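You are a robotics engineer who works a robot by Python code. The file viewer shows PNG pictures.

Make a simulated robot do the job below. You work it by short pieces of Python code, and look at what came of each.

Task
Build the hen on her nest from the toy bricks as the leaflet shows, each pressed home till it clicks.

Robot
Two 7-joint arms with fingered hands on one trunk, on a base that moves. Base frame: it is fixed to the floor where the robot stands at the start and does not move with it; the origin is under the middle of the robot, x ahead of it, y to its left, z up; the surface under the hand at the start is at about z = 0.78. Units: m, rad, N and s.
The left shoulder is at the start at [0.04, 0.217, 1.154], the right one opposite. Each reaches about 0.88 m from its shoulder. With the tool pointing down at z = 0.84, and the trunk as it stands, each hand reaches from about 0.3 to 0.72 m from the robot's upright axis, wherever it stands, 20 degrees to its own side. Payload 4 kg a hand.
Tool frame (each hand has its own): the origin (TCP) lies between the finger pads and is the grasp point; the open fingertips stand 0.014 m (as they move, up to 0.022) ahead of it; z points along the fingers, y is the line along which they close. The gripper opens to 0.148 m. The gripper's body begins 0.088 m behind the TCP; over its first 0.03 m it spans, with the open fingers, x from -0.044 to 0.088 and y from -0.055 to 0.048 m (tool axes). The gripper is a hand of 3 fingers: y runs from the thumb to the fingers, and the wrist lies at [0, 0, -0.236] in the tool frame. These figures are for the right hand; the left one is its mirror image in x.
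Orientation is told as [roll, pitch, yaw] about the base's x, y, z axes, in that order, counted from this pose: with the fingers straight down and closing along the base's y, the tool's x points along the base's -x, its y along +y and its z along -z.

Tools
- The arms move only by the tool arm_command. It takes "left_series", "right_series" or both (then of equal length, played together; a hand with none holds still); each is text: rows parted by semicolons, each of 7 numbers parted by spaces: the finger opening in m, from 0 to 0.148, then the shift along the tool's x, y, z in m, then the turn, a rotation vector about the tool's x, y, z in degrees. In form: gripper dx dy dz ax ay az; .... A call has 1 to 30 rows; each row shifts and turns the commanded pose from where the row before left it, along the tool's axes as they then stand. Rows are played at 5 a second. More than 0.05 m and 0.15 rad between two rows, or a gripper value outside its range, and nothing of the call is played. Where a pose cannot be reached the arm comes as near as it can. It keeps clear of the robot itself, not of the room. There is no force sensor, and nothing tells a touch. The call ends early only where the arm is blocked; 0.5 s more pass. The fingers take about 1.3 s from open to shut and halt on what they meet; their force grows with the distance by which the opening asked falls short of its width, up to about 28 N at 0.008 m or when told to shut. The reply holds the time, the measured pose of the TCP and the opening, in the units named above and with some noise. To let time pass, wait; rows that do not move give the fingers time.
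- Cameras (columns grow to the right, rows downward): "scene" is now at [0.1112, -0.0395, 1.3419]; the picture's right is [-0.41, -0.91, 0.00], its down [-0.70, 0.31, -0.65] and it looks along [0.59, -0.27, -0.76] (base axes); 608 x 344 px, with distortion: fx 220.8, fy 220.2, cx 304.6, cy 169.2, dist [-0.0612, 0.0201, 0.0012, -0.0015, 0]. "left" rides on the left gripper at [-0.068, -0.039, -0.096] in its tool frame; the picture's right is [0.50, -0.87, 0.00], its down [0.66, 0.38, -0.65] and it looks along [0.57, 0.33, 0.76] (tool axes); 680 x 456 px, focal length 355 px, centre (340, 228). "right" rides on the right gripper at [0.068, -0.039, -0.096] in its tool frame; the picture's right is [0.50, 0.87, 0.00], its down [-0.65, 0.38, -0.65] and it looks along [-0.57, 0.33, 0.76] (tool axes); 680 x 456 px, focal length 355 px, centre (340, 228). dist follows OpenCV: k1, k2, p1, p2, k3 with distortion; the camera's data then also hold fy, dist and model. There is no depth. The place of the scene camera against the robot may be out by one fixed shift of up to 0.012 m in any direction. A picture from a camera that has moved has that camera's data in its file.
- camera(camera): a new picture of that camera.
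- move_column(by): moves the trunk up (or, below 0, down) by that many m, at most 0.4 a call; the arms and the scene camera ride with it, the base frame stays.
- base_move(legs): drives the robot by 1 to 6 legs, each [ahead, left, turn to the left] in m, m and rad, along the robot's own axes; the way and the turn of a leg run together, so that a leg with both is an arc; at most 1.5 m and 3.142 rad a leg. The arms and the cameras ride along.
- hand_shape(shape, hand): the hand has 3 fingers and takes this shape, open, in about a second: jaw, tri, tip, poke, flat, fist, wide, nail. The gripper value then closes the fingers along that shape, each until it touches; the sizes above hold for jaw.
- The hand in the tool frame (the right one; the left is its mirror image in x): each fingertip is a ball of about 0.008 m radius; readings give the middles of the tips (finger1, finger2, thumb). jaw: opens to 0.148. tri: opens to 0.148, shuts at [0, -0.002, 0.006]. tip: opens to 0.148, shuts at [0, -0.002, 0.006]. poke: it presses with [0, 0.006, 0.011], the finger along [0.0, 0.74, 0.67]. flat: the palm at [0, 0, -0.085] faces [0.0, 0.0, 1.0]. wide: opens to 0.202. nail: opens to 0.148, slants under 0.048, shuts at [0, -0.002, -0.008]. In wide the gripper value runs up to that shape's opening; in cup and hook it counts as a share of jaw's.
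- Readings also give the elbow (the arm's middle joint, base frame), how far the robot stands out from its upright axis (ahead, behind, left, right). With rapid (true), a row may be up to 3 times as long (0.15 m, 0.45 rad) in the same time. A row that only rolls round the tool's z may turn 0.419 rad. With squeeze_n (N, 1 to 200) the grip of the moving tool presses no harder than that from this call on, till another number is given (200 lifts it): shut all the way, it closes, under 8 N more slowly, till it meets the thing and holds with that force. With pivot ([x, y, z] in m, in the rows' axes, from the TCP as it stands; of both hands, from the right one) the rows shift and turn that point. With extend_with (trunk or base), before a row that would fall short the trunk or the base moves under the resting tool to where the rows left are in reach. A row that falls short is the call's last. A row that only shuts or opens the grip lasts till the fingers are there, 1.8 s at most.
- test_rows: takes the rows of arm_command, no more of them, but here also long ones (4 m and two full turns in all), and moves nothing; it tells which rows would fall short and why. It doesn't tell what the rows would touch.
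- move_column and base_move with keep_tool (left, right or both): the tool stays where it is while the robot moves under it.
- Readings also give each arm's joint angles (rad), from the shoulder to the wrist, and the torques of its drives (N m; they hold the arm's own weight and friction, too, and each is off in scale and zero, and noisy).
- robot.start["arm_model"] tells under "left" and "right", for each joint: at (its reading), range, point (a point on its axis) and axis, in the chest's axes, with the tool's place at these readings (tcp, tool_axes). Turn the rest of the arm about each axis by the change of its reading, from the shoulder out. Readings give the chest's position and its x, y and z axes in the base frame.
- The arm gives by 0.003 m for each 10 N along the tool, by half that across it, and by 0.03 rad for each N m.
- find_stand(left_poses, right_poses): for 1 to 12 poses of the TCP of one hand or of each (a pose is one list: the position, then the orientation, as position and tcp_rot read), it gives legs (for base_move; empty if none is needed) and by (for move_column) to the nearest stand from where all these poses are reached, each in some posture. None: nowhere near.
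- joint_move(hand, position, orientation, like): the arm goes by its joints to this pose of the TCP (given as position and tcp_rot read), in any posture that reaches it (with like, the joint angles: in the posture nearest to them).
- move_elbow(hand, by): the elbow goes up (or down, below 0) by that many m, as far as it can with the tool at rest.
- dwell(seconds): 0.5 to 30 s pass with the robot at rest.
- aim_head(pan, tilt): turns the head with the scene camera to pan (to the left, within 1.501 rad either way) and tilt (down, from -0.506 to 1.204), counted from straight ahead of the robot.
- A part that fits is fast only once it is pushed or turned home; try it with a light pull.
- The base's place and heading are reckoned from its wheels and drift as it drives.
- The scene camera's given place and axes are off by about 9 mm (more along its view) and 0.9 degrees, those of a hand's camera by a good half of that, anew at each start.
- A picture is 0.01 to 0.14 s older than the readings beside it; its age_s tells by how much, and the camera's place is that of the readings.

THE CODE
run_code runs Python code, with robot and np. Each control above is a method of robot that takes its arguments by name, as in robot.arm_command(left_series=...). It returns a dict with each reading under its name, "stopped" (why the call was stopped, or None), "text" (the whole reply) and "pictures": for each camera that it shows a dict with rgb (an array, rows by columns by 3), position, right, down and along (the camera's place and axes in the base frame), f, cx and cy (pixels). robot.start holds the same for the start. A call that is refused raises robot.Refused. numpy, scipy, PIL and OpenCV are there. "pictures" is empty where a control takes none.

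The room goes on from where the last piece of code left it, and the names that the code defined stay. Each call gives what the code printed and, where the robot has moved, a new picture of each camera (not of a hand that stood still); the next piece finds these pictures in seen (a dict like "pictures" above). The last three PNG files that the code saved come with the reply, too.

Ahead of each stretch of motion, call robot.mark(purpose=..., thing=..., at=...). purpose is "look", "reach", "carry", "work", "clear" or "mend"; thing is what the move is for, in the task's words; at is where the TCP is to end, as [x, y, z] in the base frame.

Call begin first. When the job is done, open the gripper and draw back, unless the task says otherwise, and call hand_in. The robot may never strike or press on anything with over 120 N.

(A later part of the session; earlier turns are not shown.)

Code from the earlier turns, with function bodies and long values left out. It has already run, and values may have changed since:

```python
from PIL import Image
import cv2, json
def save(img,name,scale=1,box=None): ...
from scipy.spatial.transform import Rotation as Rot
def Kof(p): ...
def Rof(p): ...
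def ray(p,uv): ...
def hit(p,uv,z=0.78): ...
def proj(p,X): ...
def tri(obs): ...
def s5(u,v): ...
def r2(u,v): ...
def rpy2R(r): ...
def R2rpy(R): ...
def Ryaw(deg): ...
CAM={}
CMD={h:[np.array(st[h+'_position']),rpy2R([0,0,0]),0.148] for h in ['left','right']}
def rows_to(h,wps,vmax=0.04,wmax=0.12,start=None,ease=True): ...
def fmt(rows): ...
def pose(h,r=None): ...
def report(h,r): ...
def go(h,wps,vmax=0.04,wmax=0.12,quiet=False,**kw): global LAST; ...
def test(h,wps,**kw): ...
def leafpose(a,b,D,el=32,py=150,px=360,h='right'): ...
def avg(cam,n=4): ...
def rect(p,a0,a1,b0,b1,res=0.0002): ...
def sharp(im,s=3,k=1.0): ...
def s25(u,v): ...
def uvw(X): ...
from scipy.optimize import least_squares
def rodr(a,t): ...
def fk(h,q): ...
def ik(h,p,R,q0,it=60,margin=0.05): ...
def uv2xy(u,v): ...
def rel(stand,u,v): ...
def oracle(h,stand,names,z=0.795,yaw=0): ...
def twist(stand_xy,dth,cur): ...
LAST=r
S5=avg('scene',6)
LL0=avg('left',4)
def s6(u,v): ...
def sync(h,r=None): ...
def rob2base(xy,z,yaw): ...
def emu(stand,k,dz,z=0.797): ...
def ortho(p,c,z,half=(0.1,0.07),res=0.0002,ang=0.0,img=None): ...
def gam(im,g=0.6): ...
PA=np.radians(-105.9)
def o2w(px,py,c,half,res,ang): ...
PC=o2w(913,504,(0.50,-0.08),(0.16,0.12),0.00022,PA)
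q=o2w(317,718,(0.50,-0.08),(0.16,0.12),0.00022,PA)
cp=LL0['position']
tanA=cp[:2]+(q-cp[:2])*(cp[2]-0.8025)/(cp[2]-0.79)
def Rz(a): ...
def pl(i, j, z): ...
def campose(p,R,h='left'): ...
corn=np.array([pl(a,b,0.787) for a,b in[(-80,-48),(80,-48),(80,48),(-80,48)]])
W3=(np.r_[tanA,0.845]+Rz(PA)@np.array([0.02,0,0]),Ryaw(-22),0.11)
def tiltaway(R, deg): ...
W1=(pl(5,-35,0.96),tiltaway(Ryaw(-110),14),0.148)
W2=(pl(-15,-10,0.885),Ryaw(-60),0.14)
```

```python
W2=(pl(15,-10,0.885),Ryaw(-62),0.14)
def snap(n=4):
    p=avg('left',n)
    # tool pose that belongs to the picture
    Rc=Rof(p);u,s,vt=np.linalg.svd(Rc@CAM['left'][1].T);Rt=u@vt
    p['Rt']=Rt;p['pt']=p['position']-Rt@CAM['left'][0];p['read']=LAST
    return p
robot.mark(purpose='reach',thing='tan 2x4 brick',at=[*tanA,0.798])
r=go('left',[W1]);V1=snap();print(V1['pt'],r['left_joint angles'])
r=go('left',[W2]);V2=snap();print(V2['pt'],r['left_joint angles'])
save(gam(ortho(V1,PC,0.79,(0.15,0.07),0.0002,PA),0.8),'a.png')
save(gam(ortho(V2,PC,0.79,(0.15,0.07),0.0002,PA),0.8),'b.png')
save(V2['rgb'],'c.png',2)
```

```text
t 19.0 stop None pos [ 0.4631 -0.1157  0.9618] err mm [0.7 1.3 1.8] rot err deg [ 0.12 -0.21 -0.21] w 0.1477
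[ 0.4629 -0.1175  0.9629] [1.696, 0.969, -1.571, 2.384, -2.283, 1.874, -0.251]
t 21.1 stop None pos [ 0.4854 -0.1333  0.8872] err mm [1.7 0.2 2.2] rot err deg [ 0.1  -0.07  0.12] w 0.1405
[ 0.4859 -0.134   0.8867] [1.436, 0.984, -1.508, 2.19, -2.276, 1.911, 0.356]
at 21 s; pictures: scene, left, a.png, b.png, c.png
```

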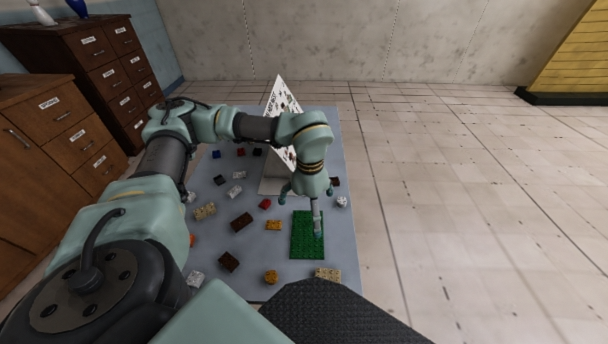

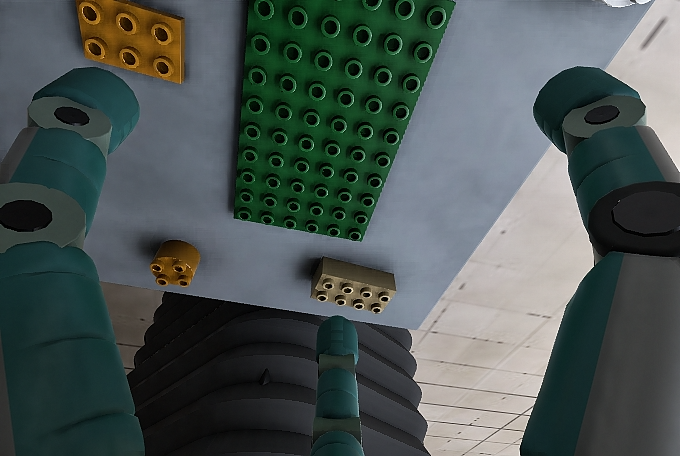

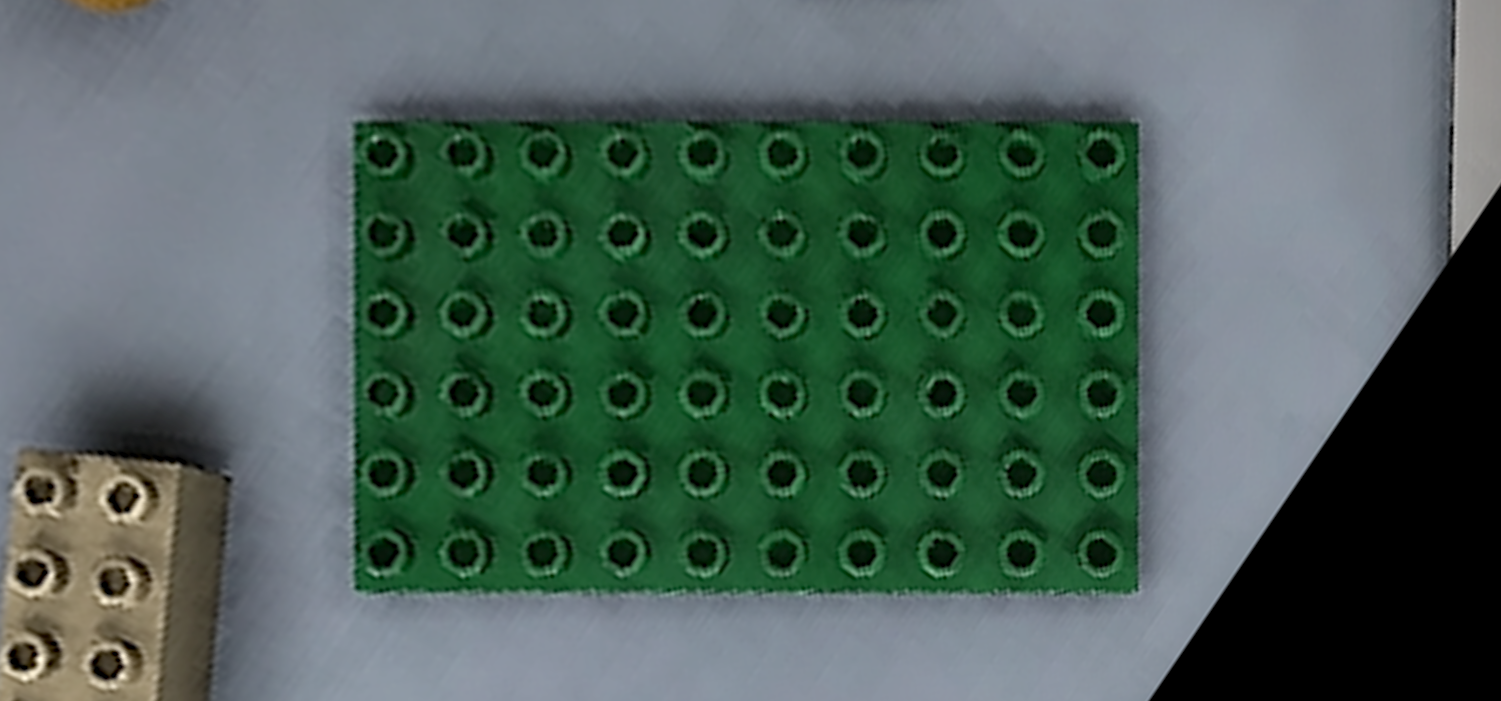

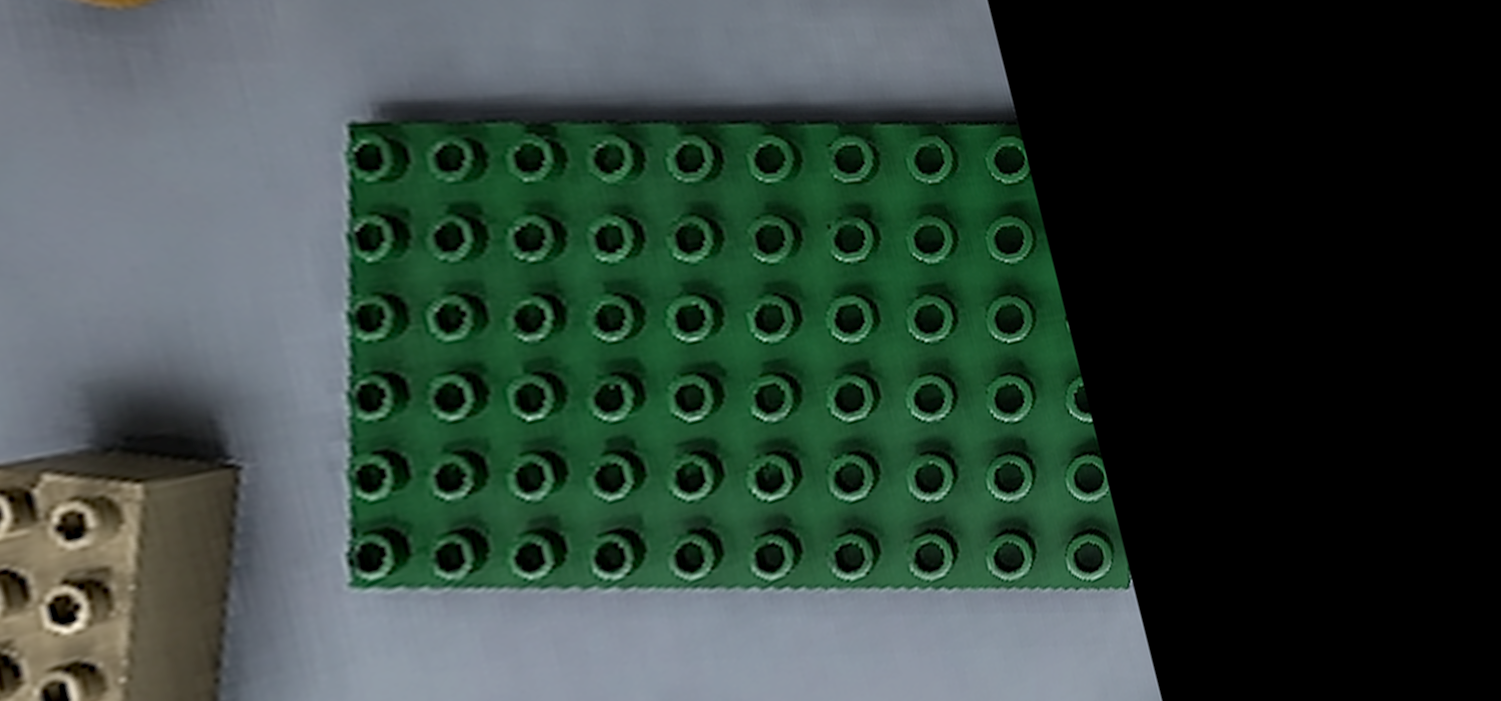

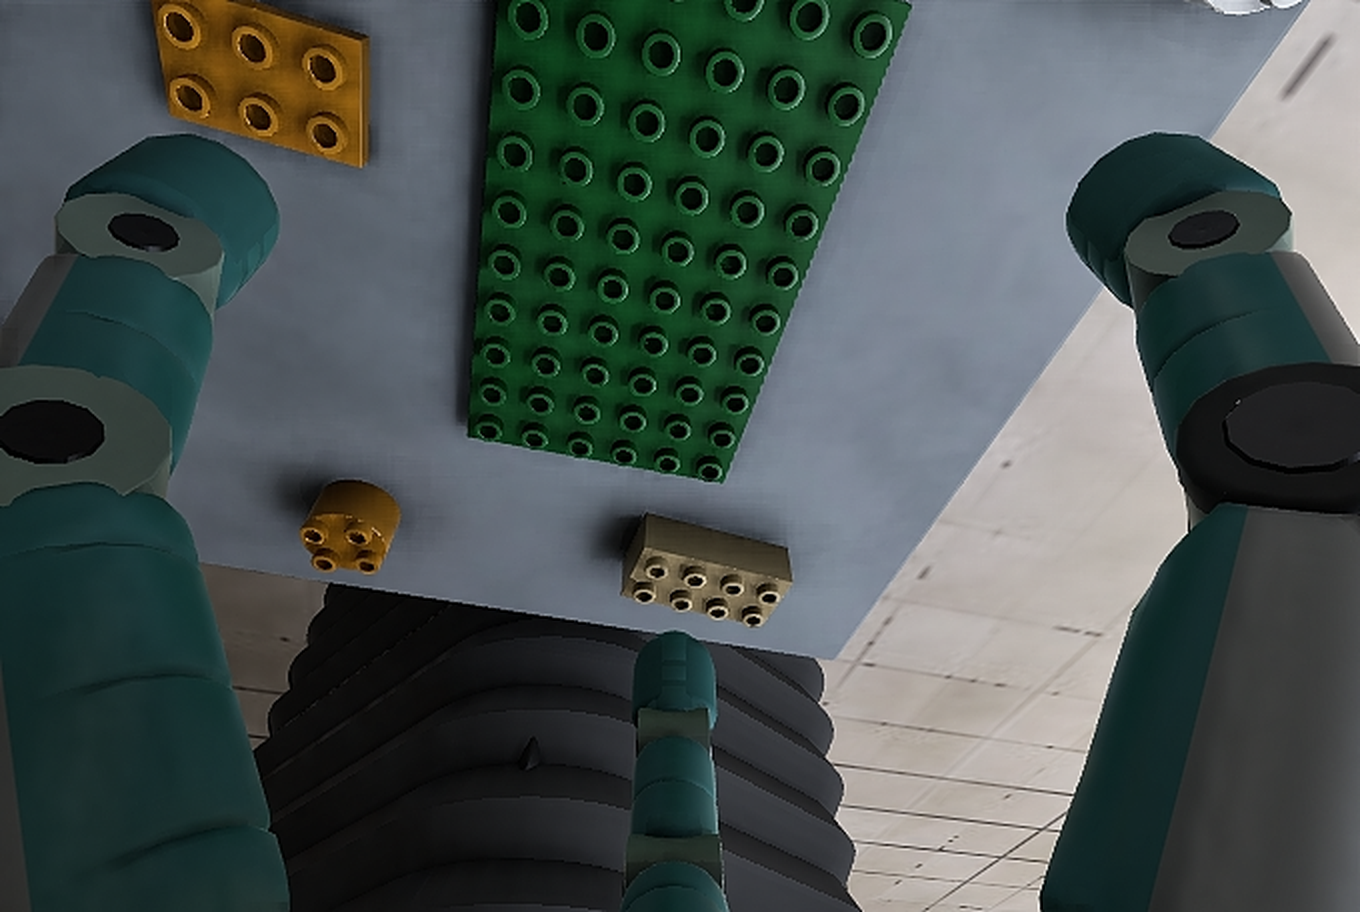

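```python
ps=[robot.camera(camera='left')['pictures']['left'] for i in range(8)]
print('pose noise',np.std([q['position'] for q in ps],0)*1000,np.degrees(np.std([q['along'] for q in ps],0)),np.mean([q['position'] for q in ps],0)-V2['position'])
print('pix noise',np.std([q['rgb'].astype(float) for q in ps],0).mean())
def lum(p):
    if 'L' not in p:
        f=p['rgb'].astype(np.float32);p['L']=np.log(f.mean(2)+6).astype(np.float32)
    return p['L']
def projf(p,X):
    q=(np.asarray(X)-p['position'])@Rof(p)
    return np.stack([q[...,0]/q[...,2]*p['f']+p['cx'],q[...,1]/q[...,2]*p['f']+p['cy']],-1)
def patch(p,X,ex,ey,half=0.009,res=0.00015,img=None):
    n=int(round(half/res));A,B=np.meshgrid(np.arange(-n,n+1)*res,np.arange(-n,n+1)*res)
    uv=projf(p,X+A[...,None]*ex+B[...,None]*ey).astype(np.float32)
    ok=(uv[...,0].min()>=0)&(uv[...,0].max()<679)&(uv[...,1].min()>=0)&(uv[...,1].max()<455)
    return cv2.remap(lum(p) if img is None else img,uv[...,0],uv[...,1],cv2.INTER_LINEAR,borderMode=cv2.BORDER_REPLICATE),ok
RI,RO=0.0031,0.0047
def ringT(res=0.00015):
    n=int(round(0.0058/res));A,B=np.meshgrid(np.arange(-n,n+1)*res,np.arange(-n,n+1)*res);rr=np.hypot(A,B);s=0.0004
    dg=lambda x:x/s*np.exp(-x*x/2/s/s)
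    T=dg(rr-RI)/RI-0.6*dg(rr-RO)/RO;T-=T.mean()
    return (T/np.abs(T).sum()*2).astype(np.float32)
RT=ringT()
def studs(p,Xs,ex,ey,srch=0.003):
    out=[];res=0.00015
    for X in Xs:
        pa,ok=patch(p,X,ex,ey,0.0058+srch,res)
        c=cv2.matchTemplate(pa,RT,cv2.TM_CCORR);iy,ix=np.unravel_index(c.argmax(),c.shape);m=(c.shape[0]-1)/2
        if not(0<iy<c.shape[0]-1 and 0<ix<c.shape[1]-1): out.append([0,0,0,0,0]);continue
        dx=0.5*(c[iy,ix-1]-c[iy,ix+1])/(c[iy,ix-1]-2*c[iy,ix]+c[iy,ix+1]-1e-9);dy=0.5*(c[iy-1,ix]-c[iy+1,ix])/(c[iy-1,ix]-2*c[iy,ix]+c[iy+1,ix]-1e-9)
        a,b=(ix+dx-m)*res,(iy+dy-m)*res;Y=X+a*ex+b*ey;uv=projf(p,Y)
        edge=projf(p,Y+0.005*np.array([ex,-ex,ey,-ey]));ins=(edge.min()>=0)&(edge[:,0].max()<679)&(edge[:,1].max()<455)
        out.append([uv[0],uv[1],c[iy,ix]*ins,a*1000,b*1000])
    return np.array(out)
EI,EJ=Rz(PA)[:,0],Rz(PA)[:,1]
G=np.array([[(i-4.5),(j-2.5),0] for i in range(10) for j in range(6)])
OBS=[]
for p,off in[(LL0,(0,0)),(V1,(-1.5,0)),(V2,(-4,-1))]:
    Xs=np.array([pl(g[0]*15.9+off[0],g[1]*15.9+off[1],0.79) for g in G]);o=studs(p,Xs,EI,EJ);OBS.append(o)
    m=o[:,2]>0.1;print(m.sum(),np.median(o[m,2]),np.median(o[m,3:],0),o[m,3:].std(0))
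# radial profile
o=OBS[2];acc=[]
for k in np.where(o[:,2]>0.1)[0]:
    if G[k,0]>0: acc.append(patch(V2,hit(V2,o[k,:2],0.79)[0],EI,EJ,0.008,0.0001)[0])
m=np.mean(acc,0);rr=np.hypot(*np.meshgrid(np.arange(-80,81),np.arange(-80,81)))*0.1
print([(round(x,1),round(float(m[abs(rr-x)<0.1].mean()),2)) for x in np.arange(2,6,0.2)])
```

```text
pose noise [0. 0. 0.] [0. 0. 0.] [0. 0. 0.]
pix noise 4.789345888484203
60 0.4920313060283661 [-0.2391  0.2409] [0.3607 0.322 ]
60 0.890562117099762 [-0.1862 -0.6232] [0.1995 0.1832]
54 1.1525512337684631 [-0.0993 -0.6233] [0.2089 0.1185]
[(np.float64(2.0), 2.44), (np.float64(2.2), 2.37), (np.float64(2.4), 2.31), (np.float64(2.6), 2.38), (np.float64(2.8), 2.73), (np.float64(3.0), 3.3), (np.float64(3.2), 3.84), (np.float64(3.4), 4.09), (np.float64(3.6), 4.14), (np.float64(3.8), 4.15), (np.float64(4.0), 4.19), (np.float64(4.2), 4.18), (np.float64(4.4), 4.0), (np.float64(4.6), 3.64), (np.float64(4.8), 3.31), (np.float64(5.0), 3.18), (np.float64(5.2), 3.22), (np.float64(5.4), 3.3), (np.float64(5.6), 3.37), (np.float64(5.8), 3.44)]
at 21 s; pictures: none, as the robot has not moved
```

```python
RI,RO=0.003,0.0046;RT=ringT()
def toolof(p):
    if 'Rt' not in p:
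        u,s,vt=np.linalg.svd(Rof(p)@CAM['left'][1].T);p['Rt']=u@vt;p['pt']=p['position']-p['Rt']@CAM['left'][0]
    return p['pt'],p['Rt']
u_,s_,vt_=np.linalg.svd(CAM['left'][1]);RC0=u_@vt_;TC0=CAM['left'][0].copy()
def camfrom(pt,Rt,x):
    Rc=Rt@Rot.from_rotvec(x[3:6]).as_matrix()@RC0
    return dict(position=pt+Rt@(TC0+x[:3]),right=Rc[:,0],down=Rc[:,1],along=Rc[:,2],f=354.9,cx=340.,cy=228.)
views=[LL0,V1,V2]
# free PnP per view first
for p,o in zip(views,OBS):
    m=o[:,2]>0.2
    ok,rv,tv=cv2.solvePnP((G[m]*0.016).astype(np.float64),o[m,:2].copy(),Kof(p),None,flags=cv2.SOLVEPNP_IPPE)
    rv,tv=cv2.solvePnPRefineLM((G[m]*0.016).astype(np.float64),o[m,:2].copy(),Kof(p),None,rv,tv)
    e=cv2.projectPoints(G[m]*0.016,rv,tv,Kof(p),None)[0].reshape(-1,2)-o[m,:2]
    Rw=Rof(p)@cv2.Rodrigues(rv)[0];print('rms px',e.std(),'centre',p['position']+Rof(p)@tv.ravel(),'rpy',Rot.from_matrix(Rw).as_euler('xyz',degrees=True))
def resid(x,pitch=None):
    out=[]
    P=Rz(x[9])@(G*(pitch or x[10])).T;P=P.T+x[6:9]
    for p,o in zip(views,OBS):
        m=o[:,2]>0.2;c=camfrom(*toolof(p),x);out.append((projf(c,P[m])-o[m,:2]).ravel())
    out.append(x[:3]/0.005*0.2)
    return np.concatenate(out)
x0=np.r_[np.zeros(6),PC,0.79,PA,0.016]
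s=least_squares(resid,x0,x_scale=0.001);print(s.x[:3]*1000,np.degrees(s.x[3:6]),s.x[6:9],np.degrees(s.x[9]),s.x[10]*1000,'rms',s.fun.std())
cov=np.linalg.inv(s.jac.T@s.jac)*s.fun.var();print(np.sqrt(np.diag(cov))*1000)
print(r['pictures']['left']['position'],V2['position'],r['pictures']['left']['age_s'])
```

```text
rms px 0.09600777064832866 centre [ 0.4975 -0.1216  0.7903] rpy [   0.2204   -0.1822 -106.152 ]
rms px 0.05981056320616859 centre [ 0.4974 -0.12    0.7895] rpy [   0.406    -0.241  -105.9945]
rms px 0.05416127468364048 centre [ 0.4971 -0.1171  0.7893] rpy [   0.3166    0.224  -106.0123]
[-1.6434 -0.3968 -5.8901] [ 0.2547 -0.0228 -0.5675] [ 0.4959 -0.1189  0.7945] -105.45460193731263 16.03679380996797 rms 0.08654719921618739
[0.2455 0.3513 0.6831 0.2707 0.3946 2.1695 0.2603 0.0261 0.677  2.1922 0.0066]
Traceback (most recent call last):
  File "code21", line 29, in <module>
    print(r['pictures']['left']['position'],V2['position'],r['pictures']['left']['age_s'])
          ~~~~~~~~~~~~~^^^^^^^^
KeyError: 'left'
at 21 s; pictures: none, as the robot has not moved
```

```python
print(LAST.keys(),LAST['pictures'].keys())
def tipoverlay(p,tips,xs,sc=2.2,name='a.png'):
    im=cv2.resize(gam(p['rgb'],0.7),None,fx=sc,fy=sc,interpolation=cv2.INTER_CUBIC)
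    for x,col in zip(xs,[(255,0,0),(255,255,0),(0,0,255)]):
        c=camfrom(np.zeros(3),np.eye(3),x)
        for t in tips:
            t=np.array(t);v=t-c['position'];v/=np.linalg.norm(v);a=np.cross(v,[0,0,1]);a/=np.linalg.norm(a);b=np.cross(v,a)
            th=np.linspace(0,2*np.pi,60)[:,None];P=t+0.008*(np.cos(th)*a+np.sin(th)*b)
            cv2.polylines(im,[((projf(c,P)+.5)*sc*16-8).astype(np.int32)],True,col,1,cv2.LINE_AA,4)
    Image.fromarray(im).save(name)
print(LAST['left_fingertips'])
tipoverlay(V2,LAST['left_fingertips'],[np.zeros(6),s.x[:6]])
```

```text
dict_keys(['stopped', 'text', 'time', 'left_position', 'left_tcp_rot', 'left_gripper_width', 'left_shape', 'left_fingertips', 'left_joint angles', 'left_joint torques', 'left_elbow', 'right_position', 'right_tcp_rot', 'right_gripper_width', 'right_shape', 'right_fingertips', 'right_joint angles', 'right_joint torques', 'right_elbow', "left joints allow a turn about the tool's z of", 'trunk travel left (down, up)', 'robot x, y, heading', 'stands out', 'chest position', 'chest axes', 'head pan, tilt', 'pictures']) dict_keys([])
[[-0.0674, 0.0392, 0.0062], [0.0668, 0.0391, 0.0066], [0.0, -0.0775, 0.0049]]
at 21 s; pictures: a.png
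```

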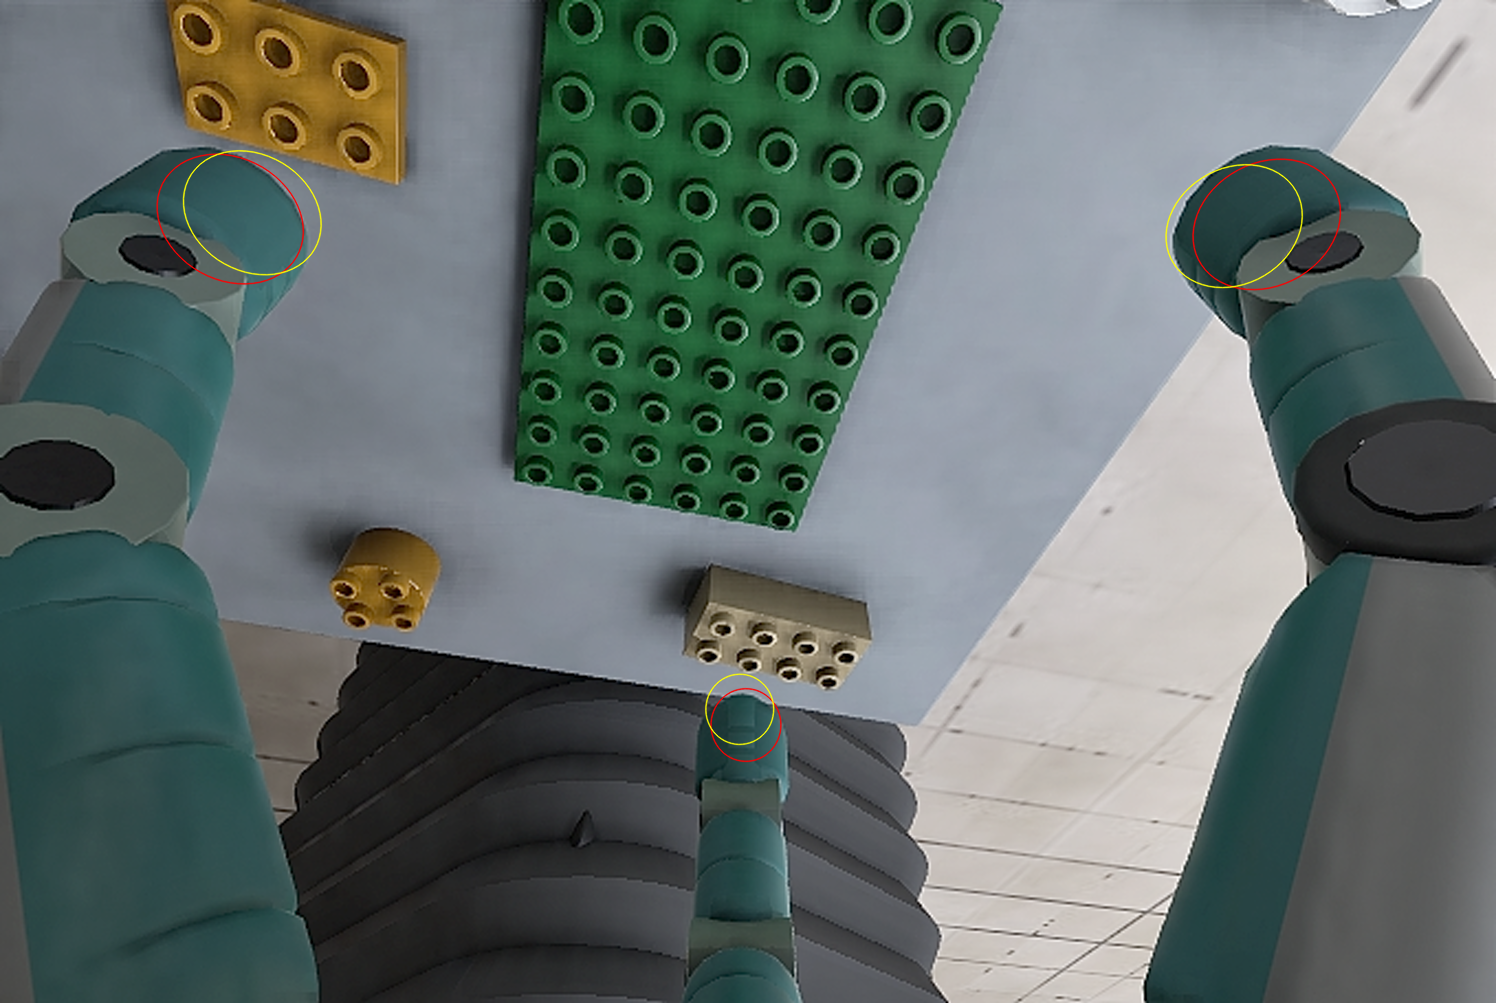

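```python
def snap(n=4):
    prev=None
    for i in range(12):
        q=robot.camera(camera='left')['pictures']['left']
        if prev is not None and np.abs(q['position']-prev).max()<6e-5: break
        prev=q['position']
    p=avg('left',n);toolof(p);p['read']=LAST;p['settle']=i
    return p
V2b=snap(6);print(V2b['settle'],V2b['pt'])
def resid(x):
    out=[]
    P=Rz(x[9])@(G*0.016).T;P=P.T+x[6:9]
    for k,(p,o) in enumerate(zip(views,OBS)):
        pt,Rt=toolof(p);e=x[10+6*k:16+6*k]
        m=o[:,2]>0.2;c=camfrom(pt+e[:3],Rot.from_rotvec(e[3:]).as_matrix()@Rt,x);out.append((projf(c,P[m])-o[m,:2]).ravel()/0.1)
        out.append(e[:3]/0.0003);out.append(e[3:]/0.0012)
    out.append(x[:3]/np.array([0.004,0.004,0.0015]));out.append(x[3:6]/0.01)
    return np.concatenate(out)
def calib():
    global XC,PC,PA,ZS,EI,EJ
    x0=np.r_[np.zeros(6),PC,0.79,PA,np.zeros(6*len(views))]
    s=least_squares(resid,x0,x_scale=0.001);cov=np.linalg.inv(s.jac.T@s.jac);sd=np.sqrt(np.diag(cov))
    print('cam',s.x[:3]*1000,np.degrees(s.x[3:6]),'sd',sd[:3]*1000,np.degrees(sd[3:6]));print('plate',s.x[6:9],np.degrees(s.x[9]),'sd',sd[6:9]*1000)
    e=s.x[10:].reshape(-1,6);print(np.c_[e[:,:3]*1000,np.degrees(e[:,3:])].round(2))
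    XC=s.x[:6];PC=s.x[6:8];ZS=s.x[8];PA=s.x[9];EI,EJ=Rz(PA)[:,0],Rz(PA)[:,1]
calib()
def cal(p):
    c=camfrom(*toolof(p),XC);c['rgb']=p['rgb'];c['L']=lum(p);c['pt']=p['pt'];c['Rt']=p['Rt'];return c
def grid(a,b): return np.array([[(i-(a-1)/2)*0.016,(j-(b-1)/2)*0.016,0] for i in range(a) for j in range(b)])
def fitflat(ps,S,c,z,ang,freez=False,srch=(0.005,0.002),thr=0.25):
    x=np.r_[c[:2],z,ang]
    for sr in srch:
        Rb=Rz(x[3]);P=S@Rb.T+x[:3];ob=[studs(p,P,Rb[:,0],Rb[:,1],sr) for p in ps]
        def f(y):
            P=S@Rz(y[3]).T+np.r_[y[:2],y[2] if freez else z]
            return np.concatenate([(projf(p,P[o[:,2]>thr])-o[o[:,2]>thr,:2]).ravel() for p,o in zip(ps,ob)])
        s=least_squares(f,x,x_scale=0.001,loss='soft_l1',f_scale=0.3);x=s.x
        if not freez:x[2]=z
    print('fit',x[:3],round(np.degrees(x[3]),2),'n',[int((o[:,2]>thr).sum()) for o in ob],'rms px',round(s.fun.std(),2))
    return x
xa=fitflat([cal(LL0),cal(V1),cal(V2b)],grid(2,4),tanA,0.8045,PA-np.radians(6),freez=True)
print('stud top above plate stud top',xa[2]-ZS)
xy=fitflat([cal(LL0),cal(V2b)],grid(2,3),pl(34,91,0)[:2],0.791,PA,freez=True)
save(gam(V2b['rgb'],0.7),'a.png',8,(290,200,420,330));save(gam(V2b['rgb'],0.7),'b.png',7,(70,0,290,110))
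```

```text
1 [ 0.4859 -0.134   0.8867]
cam [-0.7882 -0.9241 -1.4396] [ 0.3556  0.0839 -0.1442] sd [0.5518 0.861  1.2661] [0.0535 0.0511 0.2605]
plate [ 0.4952 -0.1187  0.7907] -105.93806892584679 sd [0.6066 0.3783 1.2744]
[[-0.17  0.    0.02 -0.06  0.02  0.07]
 [ 0.2   0.1  -0.22  0.07 -0.01 -0.01]
 [-0.02 -0.1   0.2  -0.03  0.01 -0.07]]
fit [0.4783 0.0178 0.8037] -111.72 n [8, 8, 8] rms px 0.19
stud top above plate stud top 0.013019668683018959
numpy/_core/_methods.py:222: RuntimeWarning: Degrees of freedom <= 0 for slice
  ret = _var(a, axis=axis, dtype=dtype, out=out, ddof=ddof,
numpy/_core/_methods.py:180: RuntimeWarning: invalid value encountered in divide
  arrmean = um.true_divide(arrmean, div, out=arrmean,
numpy/_core/_methods.py:214: RuntimeWarning: invalid value encountered in scalar divide
  ret = ret.dtype.type(ret / rcount)
fit [ 0.5733 -0.1764  0.791 ] -105.94 n [0, 0] rms px nan
at 21 s; pictures: a.png, b.png
```

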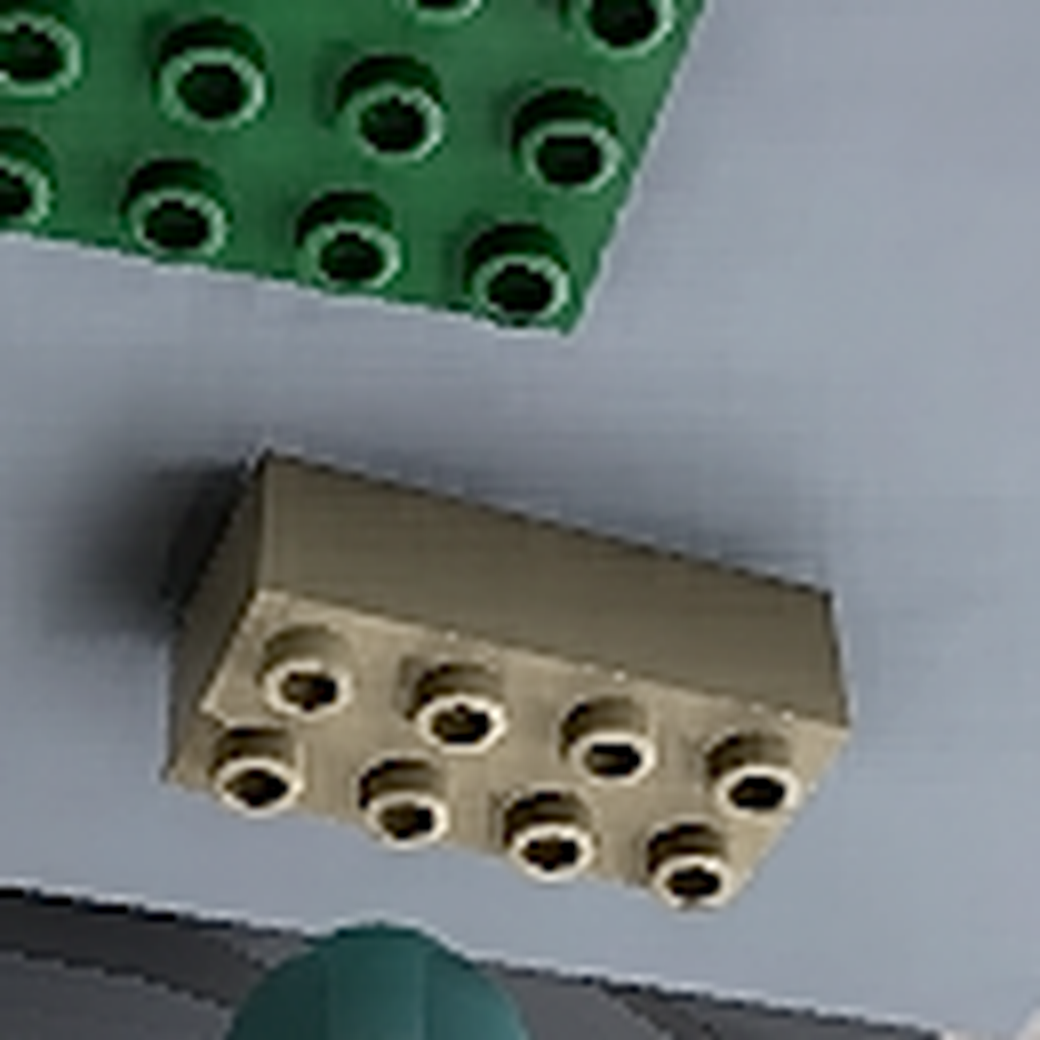

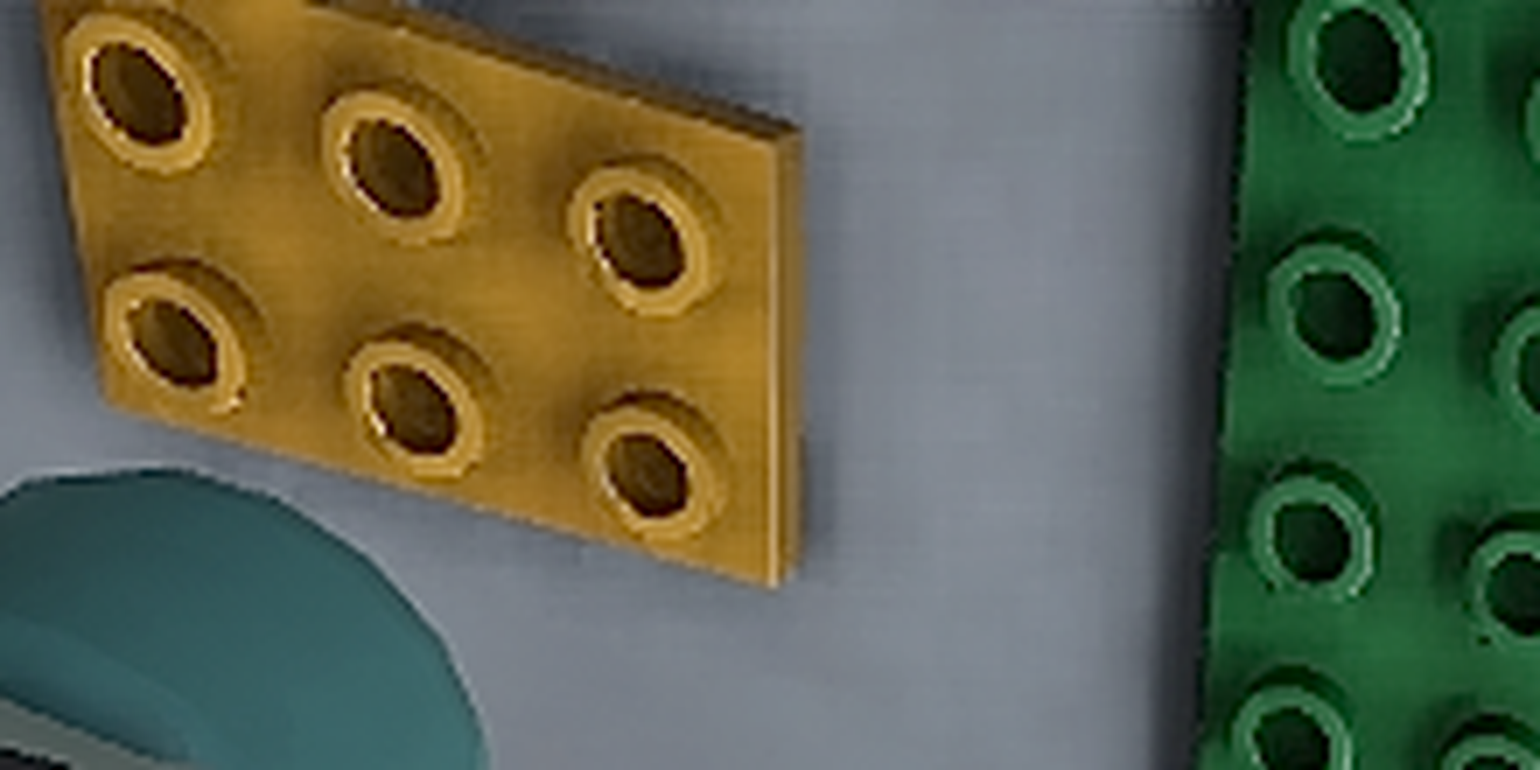

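```python
ZT=ZS-0.0109;HB,HP,HS=0.0192,0.0064,0.0045
def Rtool(thumb_dir):
    # tool straight down with the thumb toward this azimuth
    return rpy2R([0,0,thumb_dir+np.pi/2])
def setcmd(p):
    CMD['left'][0]=p['pt'].copy();CMD['left'][1]=p['Rt'].copy()
def wire(kind):
    a,b,h,sl=KIND[kind];x,y=a*0.008-1e-4,b*0.008-1e-4;E=[];th=np.linspace(0,2*np.pi,33)
    if sl=='round':
        for z in(0,h):E.append(np.c_[x*np.cos(th),x*np.sin(th),z+0*th])
    else:
        E.append(np.array([[-x,-y,0],[x,-y,0],[x,y,0],[-x,y,0],[-x,-y,0]]))
        if sl=='slope':
            for s in(-y,y):E.append(np.array([[-x,s,0],[-x,s,h],[0,s,h],[x,s,HL],[x,s,0]]))
            for xx,z in[(-x,h),(0,h),(x,HL)]:E.append(np.array([[xx,-y,z],[xx,y,z]]))
        else:
            E.append(E[0]+[0,0,h]);E+=[np.array([q,q+[0,0,h]]) for q in E[0][:4]]
    for s in studpos(kind):E.append(s+np.c_[RO*np.cos(th),RO*np.sin(th),0*th])
    return E
HL=0.004
KIND={'2x4':(2,4,HB,''),'2x3':(2,3,HB,''),'2x2':(2,2,HB,''),'p2x3':(2,3,HP,''),'s2x3':(2,3,HB,'slope'),'s2x2':(2,2,HB,'slope'),'round':(2,2,HB,'round'),'base':(10,6,HP,'')}
def studpos(kind):
    a,b,h,sl=KIND[kind];S=grid(a,b)+[0,0,h+HS]
    return S[S[:,0]<0] if sl=='slope' else S
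def overlay(c,items,name='a.png',sc=3,box=None,g=0.7):
    if box is None:
        uv=np.concatenate([projf(c,e@R.T+t) for k,t,R,col in items for e in wire(k)]);lo=np.maximum(uv.min(0)-40,0);hi=np.minimum(uv.max(0)+40,[680,456]);box=(int(lo[0]),int(lo[1]),int(hi[0]),int(hi[1]))
        sc=min(6,1400/(box[2]-box[0]),1100/(box[3]-box[1]))
    im=cv2.resize(gam(c['rgb'][box[1]:box[3],box[0]:box[2]],g),None,fx=sc,fy=sc,interpolation=cv2.INTER_CUBIC)
    for k,t,R,col in items:
        for e in wire(k): cv2.polylines(im,[((projf(c,e@R.T+t)-box[:2]+.5)*sc*16-8).astype(np.int32)],False,col,1,cv2.LINE_AA,4)
    Image.fromarray(im).save(name)
setcmd(V2b)
ang=xa[3];Rg=Rtool(ang);gp=np.r_[xa[:2],ZT+0.0135+0.006]+Rz(ang)@[0.0135,0,0]
print(gp,np.degrees(R2rpy(Rg)))
robot.mark(purpose='reach',thing='tan 2x4 brick',at=gp.tolist())
r=go('left',[(gp+[0,0,0.032],Rg,0.096)],vmax=0.03)
V3=snap();print(V3['settle'],(V3['pt']-CMD['left'][0])*1000,r['left_fingertips'],r['left_joint angles'],r["left joints allow a turn about the tool's z of"])
c3=cal(V3);x3=fitflat([c3],grid(2,4),xa,ZT+HB+HS,xa[3],freez=True)
overlay(c3,[('2x4',np.r_[x3[:2],x3[2]-HB-HS],Rz(x3[3]),(255,0,0))])
```

```text
[0.4733 0.0053 0.7993] [  0.       0.     -21.7178]
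t 22.9 stop None pos [0.4737 0.0046 0.8293] err mm [ 0.4 -0.7 -2. ] rot err deg [-0.31 -0.   -0.05] w 0.0965
1 [-0.6157 -0.7512 -1.6299] [[-0.0466, 0.0268, 0.0066], [0.0461, 0.0269, 0.0058], [0.0004, -0.0567, 0.0054]] [1.171, 0.672, -1.468, 2.426, -2.623, 2.117, 1.459] [5.236, -1.745]
fit [0.4783 0.0178 0.8035] -111.72 n [0] rms px nan
at 23 s; pictures: scene, left, a.png
```

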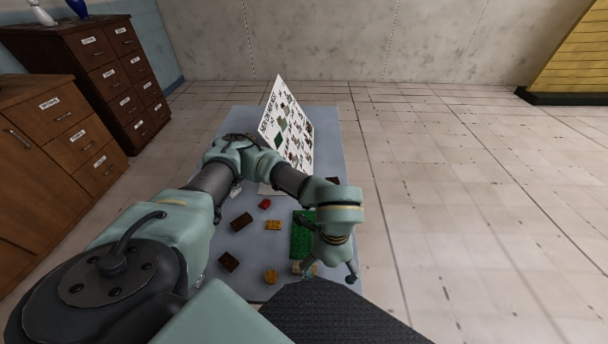

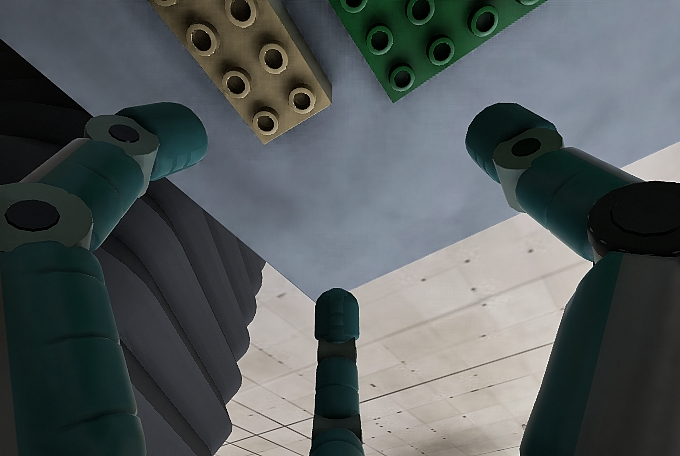

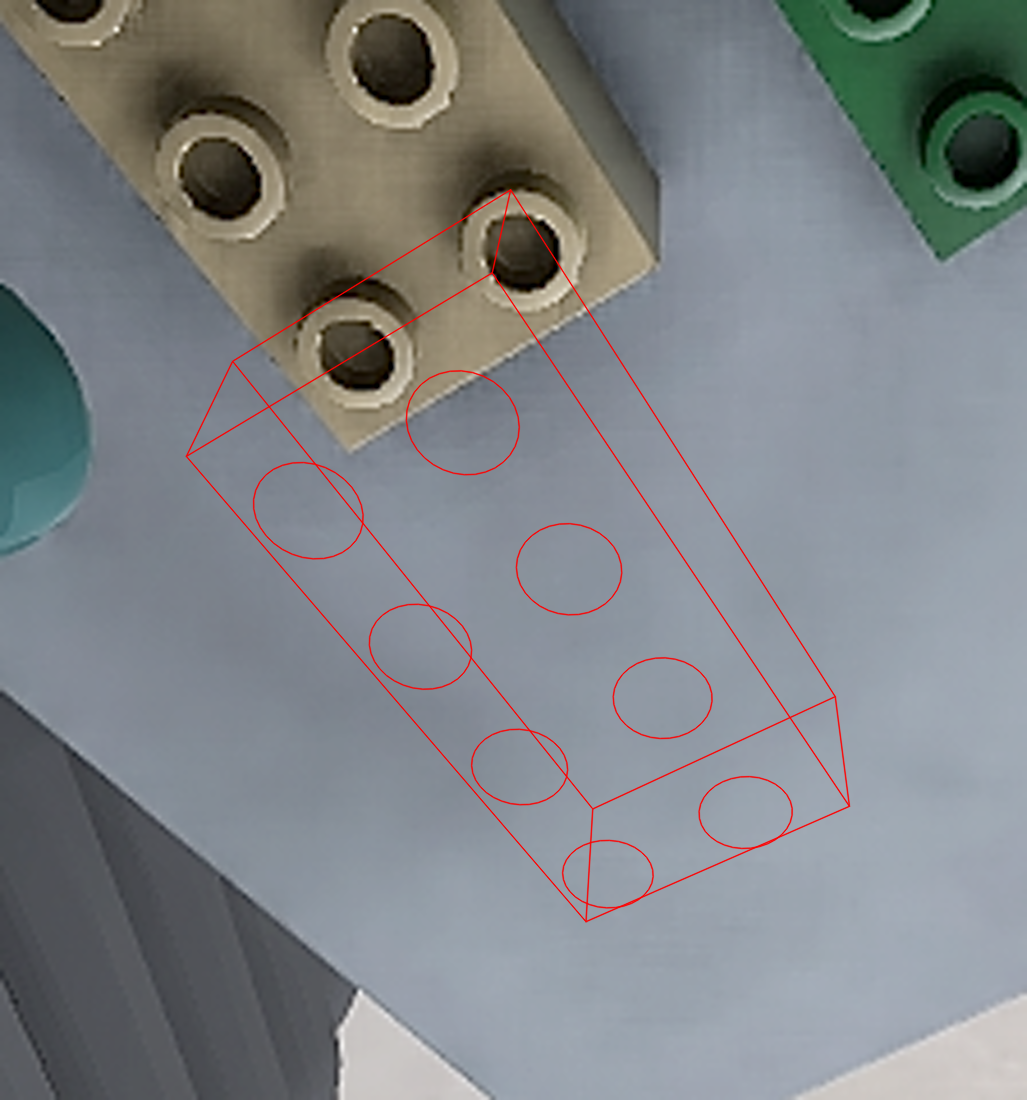

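```python
V3b=snap();c3=cal(V3b)
print(V3b['pt'],np.degrees(R2rpy(V3b['Rt'])),V3b['position'],V3b['along'],V3b['age_s'],LAST['robot x, y, heading'])
overlay(c3,[('base',np.r_[PC,ZT],Rz(PA),(255,255,0)),('2x4',np.r_[xa[:2],ZT],Rz(xa[3]),(255,0,0))],sc=2,box=(0,0,680,456))
S6=avg('scene',6);save(np.concatenate([S5['rgb'][190:310,240:400],S6['rgb'][190:310,240:400]],1),'b.png',5)
```

```text
[0.4727 0.0045 0.8297] [ -0.3973  -0.0673 -21.8681] [ 0.5208 -0.056   0.9257] [-0.4048  0.5076 -0.7605] 0.055 [0.6149, 0.3189, -2.425]
at 23 s; pictures: a.png, b.png
```

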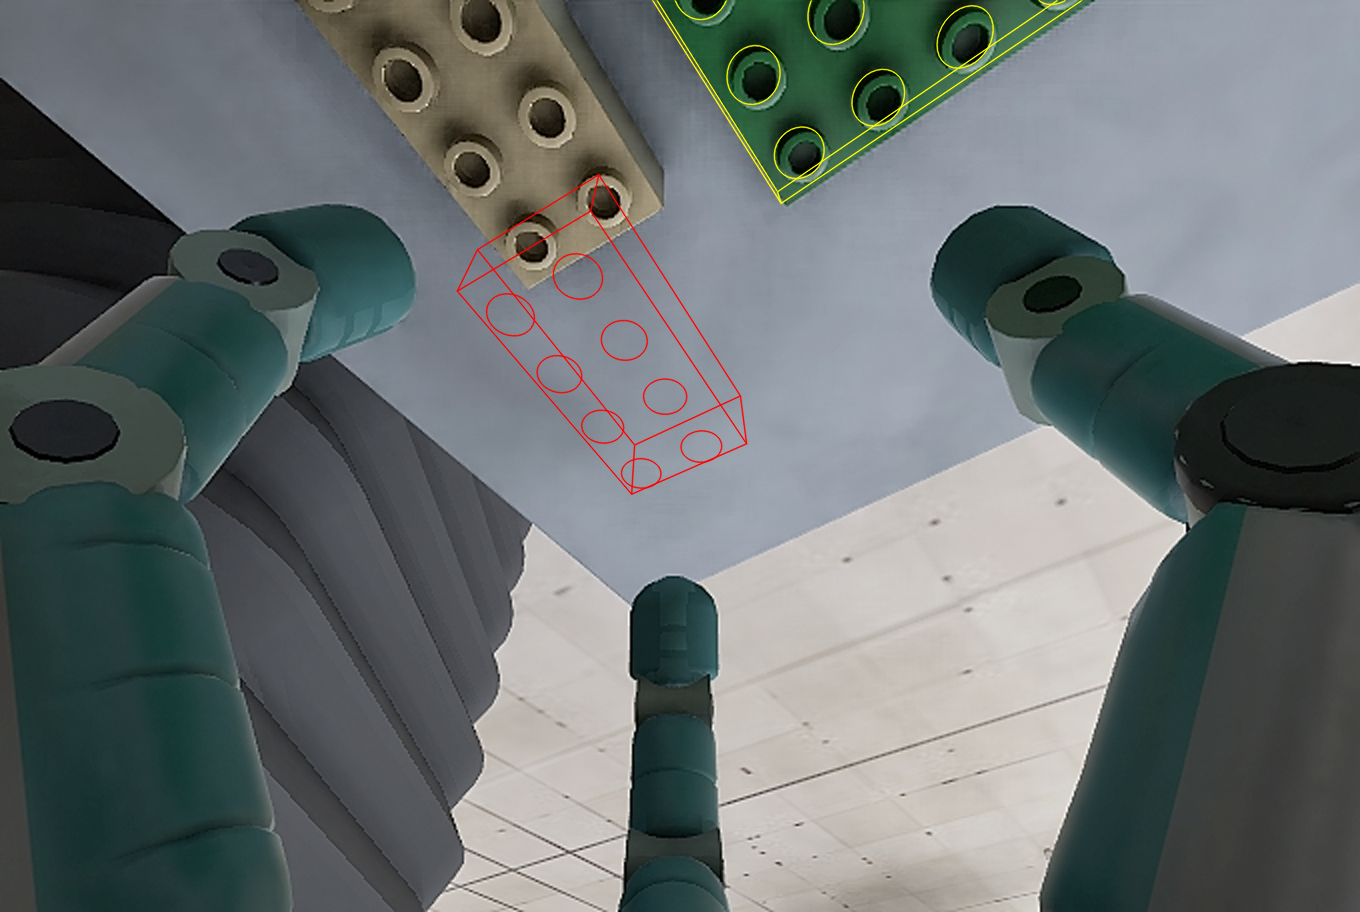

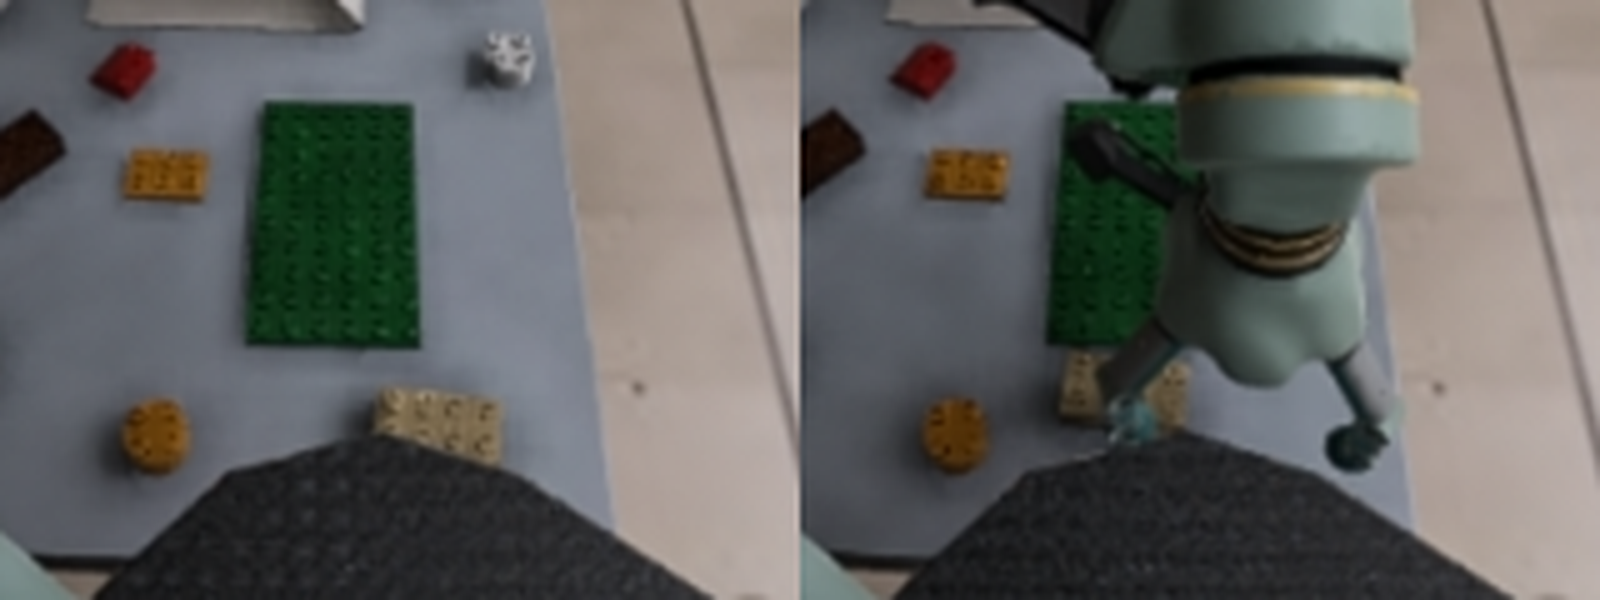

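```python
P=hit(c3,[(265,123),(302,100),(236,84),(274,58)],ZT+HB+HS);print(P)
e_long=(P[2]+P[3]-P[0]-P[1]);e_long/=np.linalg.norm(e_long);c0=(P[0]+P[1])/2+0.024*e_long
a0=np.arctan2(e_long[1],e_long[0])-np.pi/2
xa2=fitflat([c3],grid(2,4),c0,ZT+HB+HS,a0,freez=True)
def topl(X): return Rz(PA).T@(np.r_[X[:2],0]-np.r_[PC,0])*1000
print(topl(xa2),np.degrees(xa2[3]-PA))
# add this view to the calibration
def plateobs(p,thr=0.2):
    c=cal(p);Xs=(G*0.016)@Rz(PA).T+np.r_[PC,ZS];o=studs(c,Xs,EI,EJ,0.0025);print('plate studs',(o[:,2]>thr).sum(),np.median(o[o[:,2]>thr,3:],0));return o
views.append(V3b);OBS.append(plateobs(V3b));calib()
c3=cal(V3b);xa2=fitflat([c3],grid(2,4),xa2,ZT+HB+HS,xa2[3],freez=True);print(ZS,xa2[2]-ZS)
ZT=ZS-0.0109
overlay(c3,[('base',np.r_[PC,ZT],Rz(PA),(255,255,0)),('2x4',np.r_[xa2[:2],xa2[2]-HB-HS],Rz(xa2[3]),(255,0,0))],sc=3.5,box=(130,0,550,170))
```

```text
[[ 0.5076  0.0018  0.8035]
 [ 0.5018 -0.0135  0.8035]
 [ 0.5224 -0.0042  0.8035]
 [ 0.5166 -0.0192  0.8035]]
fit [ 0.527  -0.0142  0.8034] -110.87 n [5] rms px 0.04
[-109.2366    1.9346    0.    ] -4.931403388287534
plate studs 4 [ 0.3823 -1.4742]
cam [-1.4885 -0.6612 -1.8639] [ 0.3315  0.0639 -0.3932] sd [0.295  0.5238 1.1996] [0.0496 0.0499 0.1728]
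plate [ 0.4951 -0.1189  0.7912] -105.68290127178052 sd [0.4008 0.3424 1.2016]
[[-0.18 -0.22  0.01 -0.08  0.02  0.06]
 [ 0.22  0.18 -0.26  0.07 -0.02 -0.  ]
 [-0.33  0.17  0.25 -0.02  0.04 -0.06]
 [ 0.29 -0.13 -0.   -0.   -0.01  0.01]]
fit [ 0.5276 -0.0142  0.8038] -110.61 n [5] rms px 0.04
0.7911816050585673 0.012641593035916832
at 23 s; pictures: a.png
```

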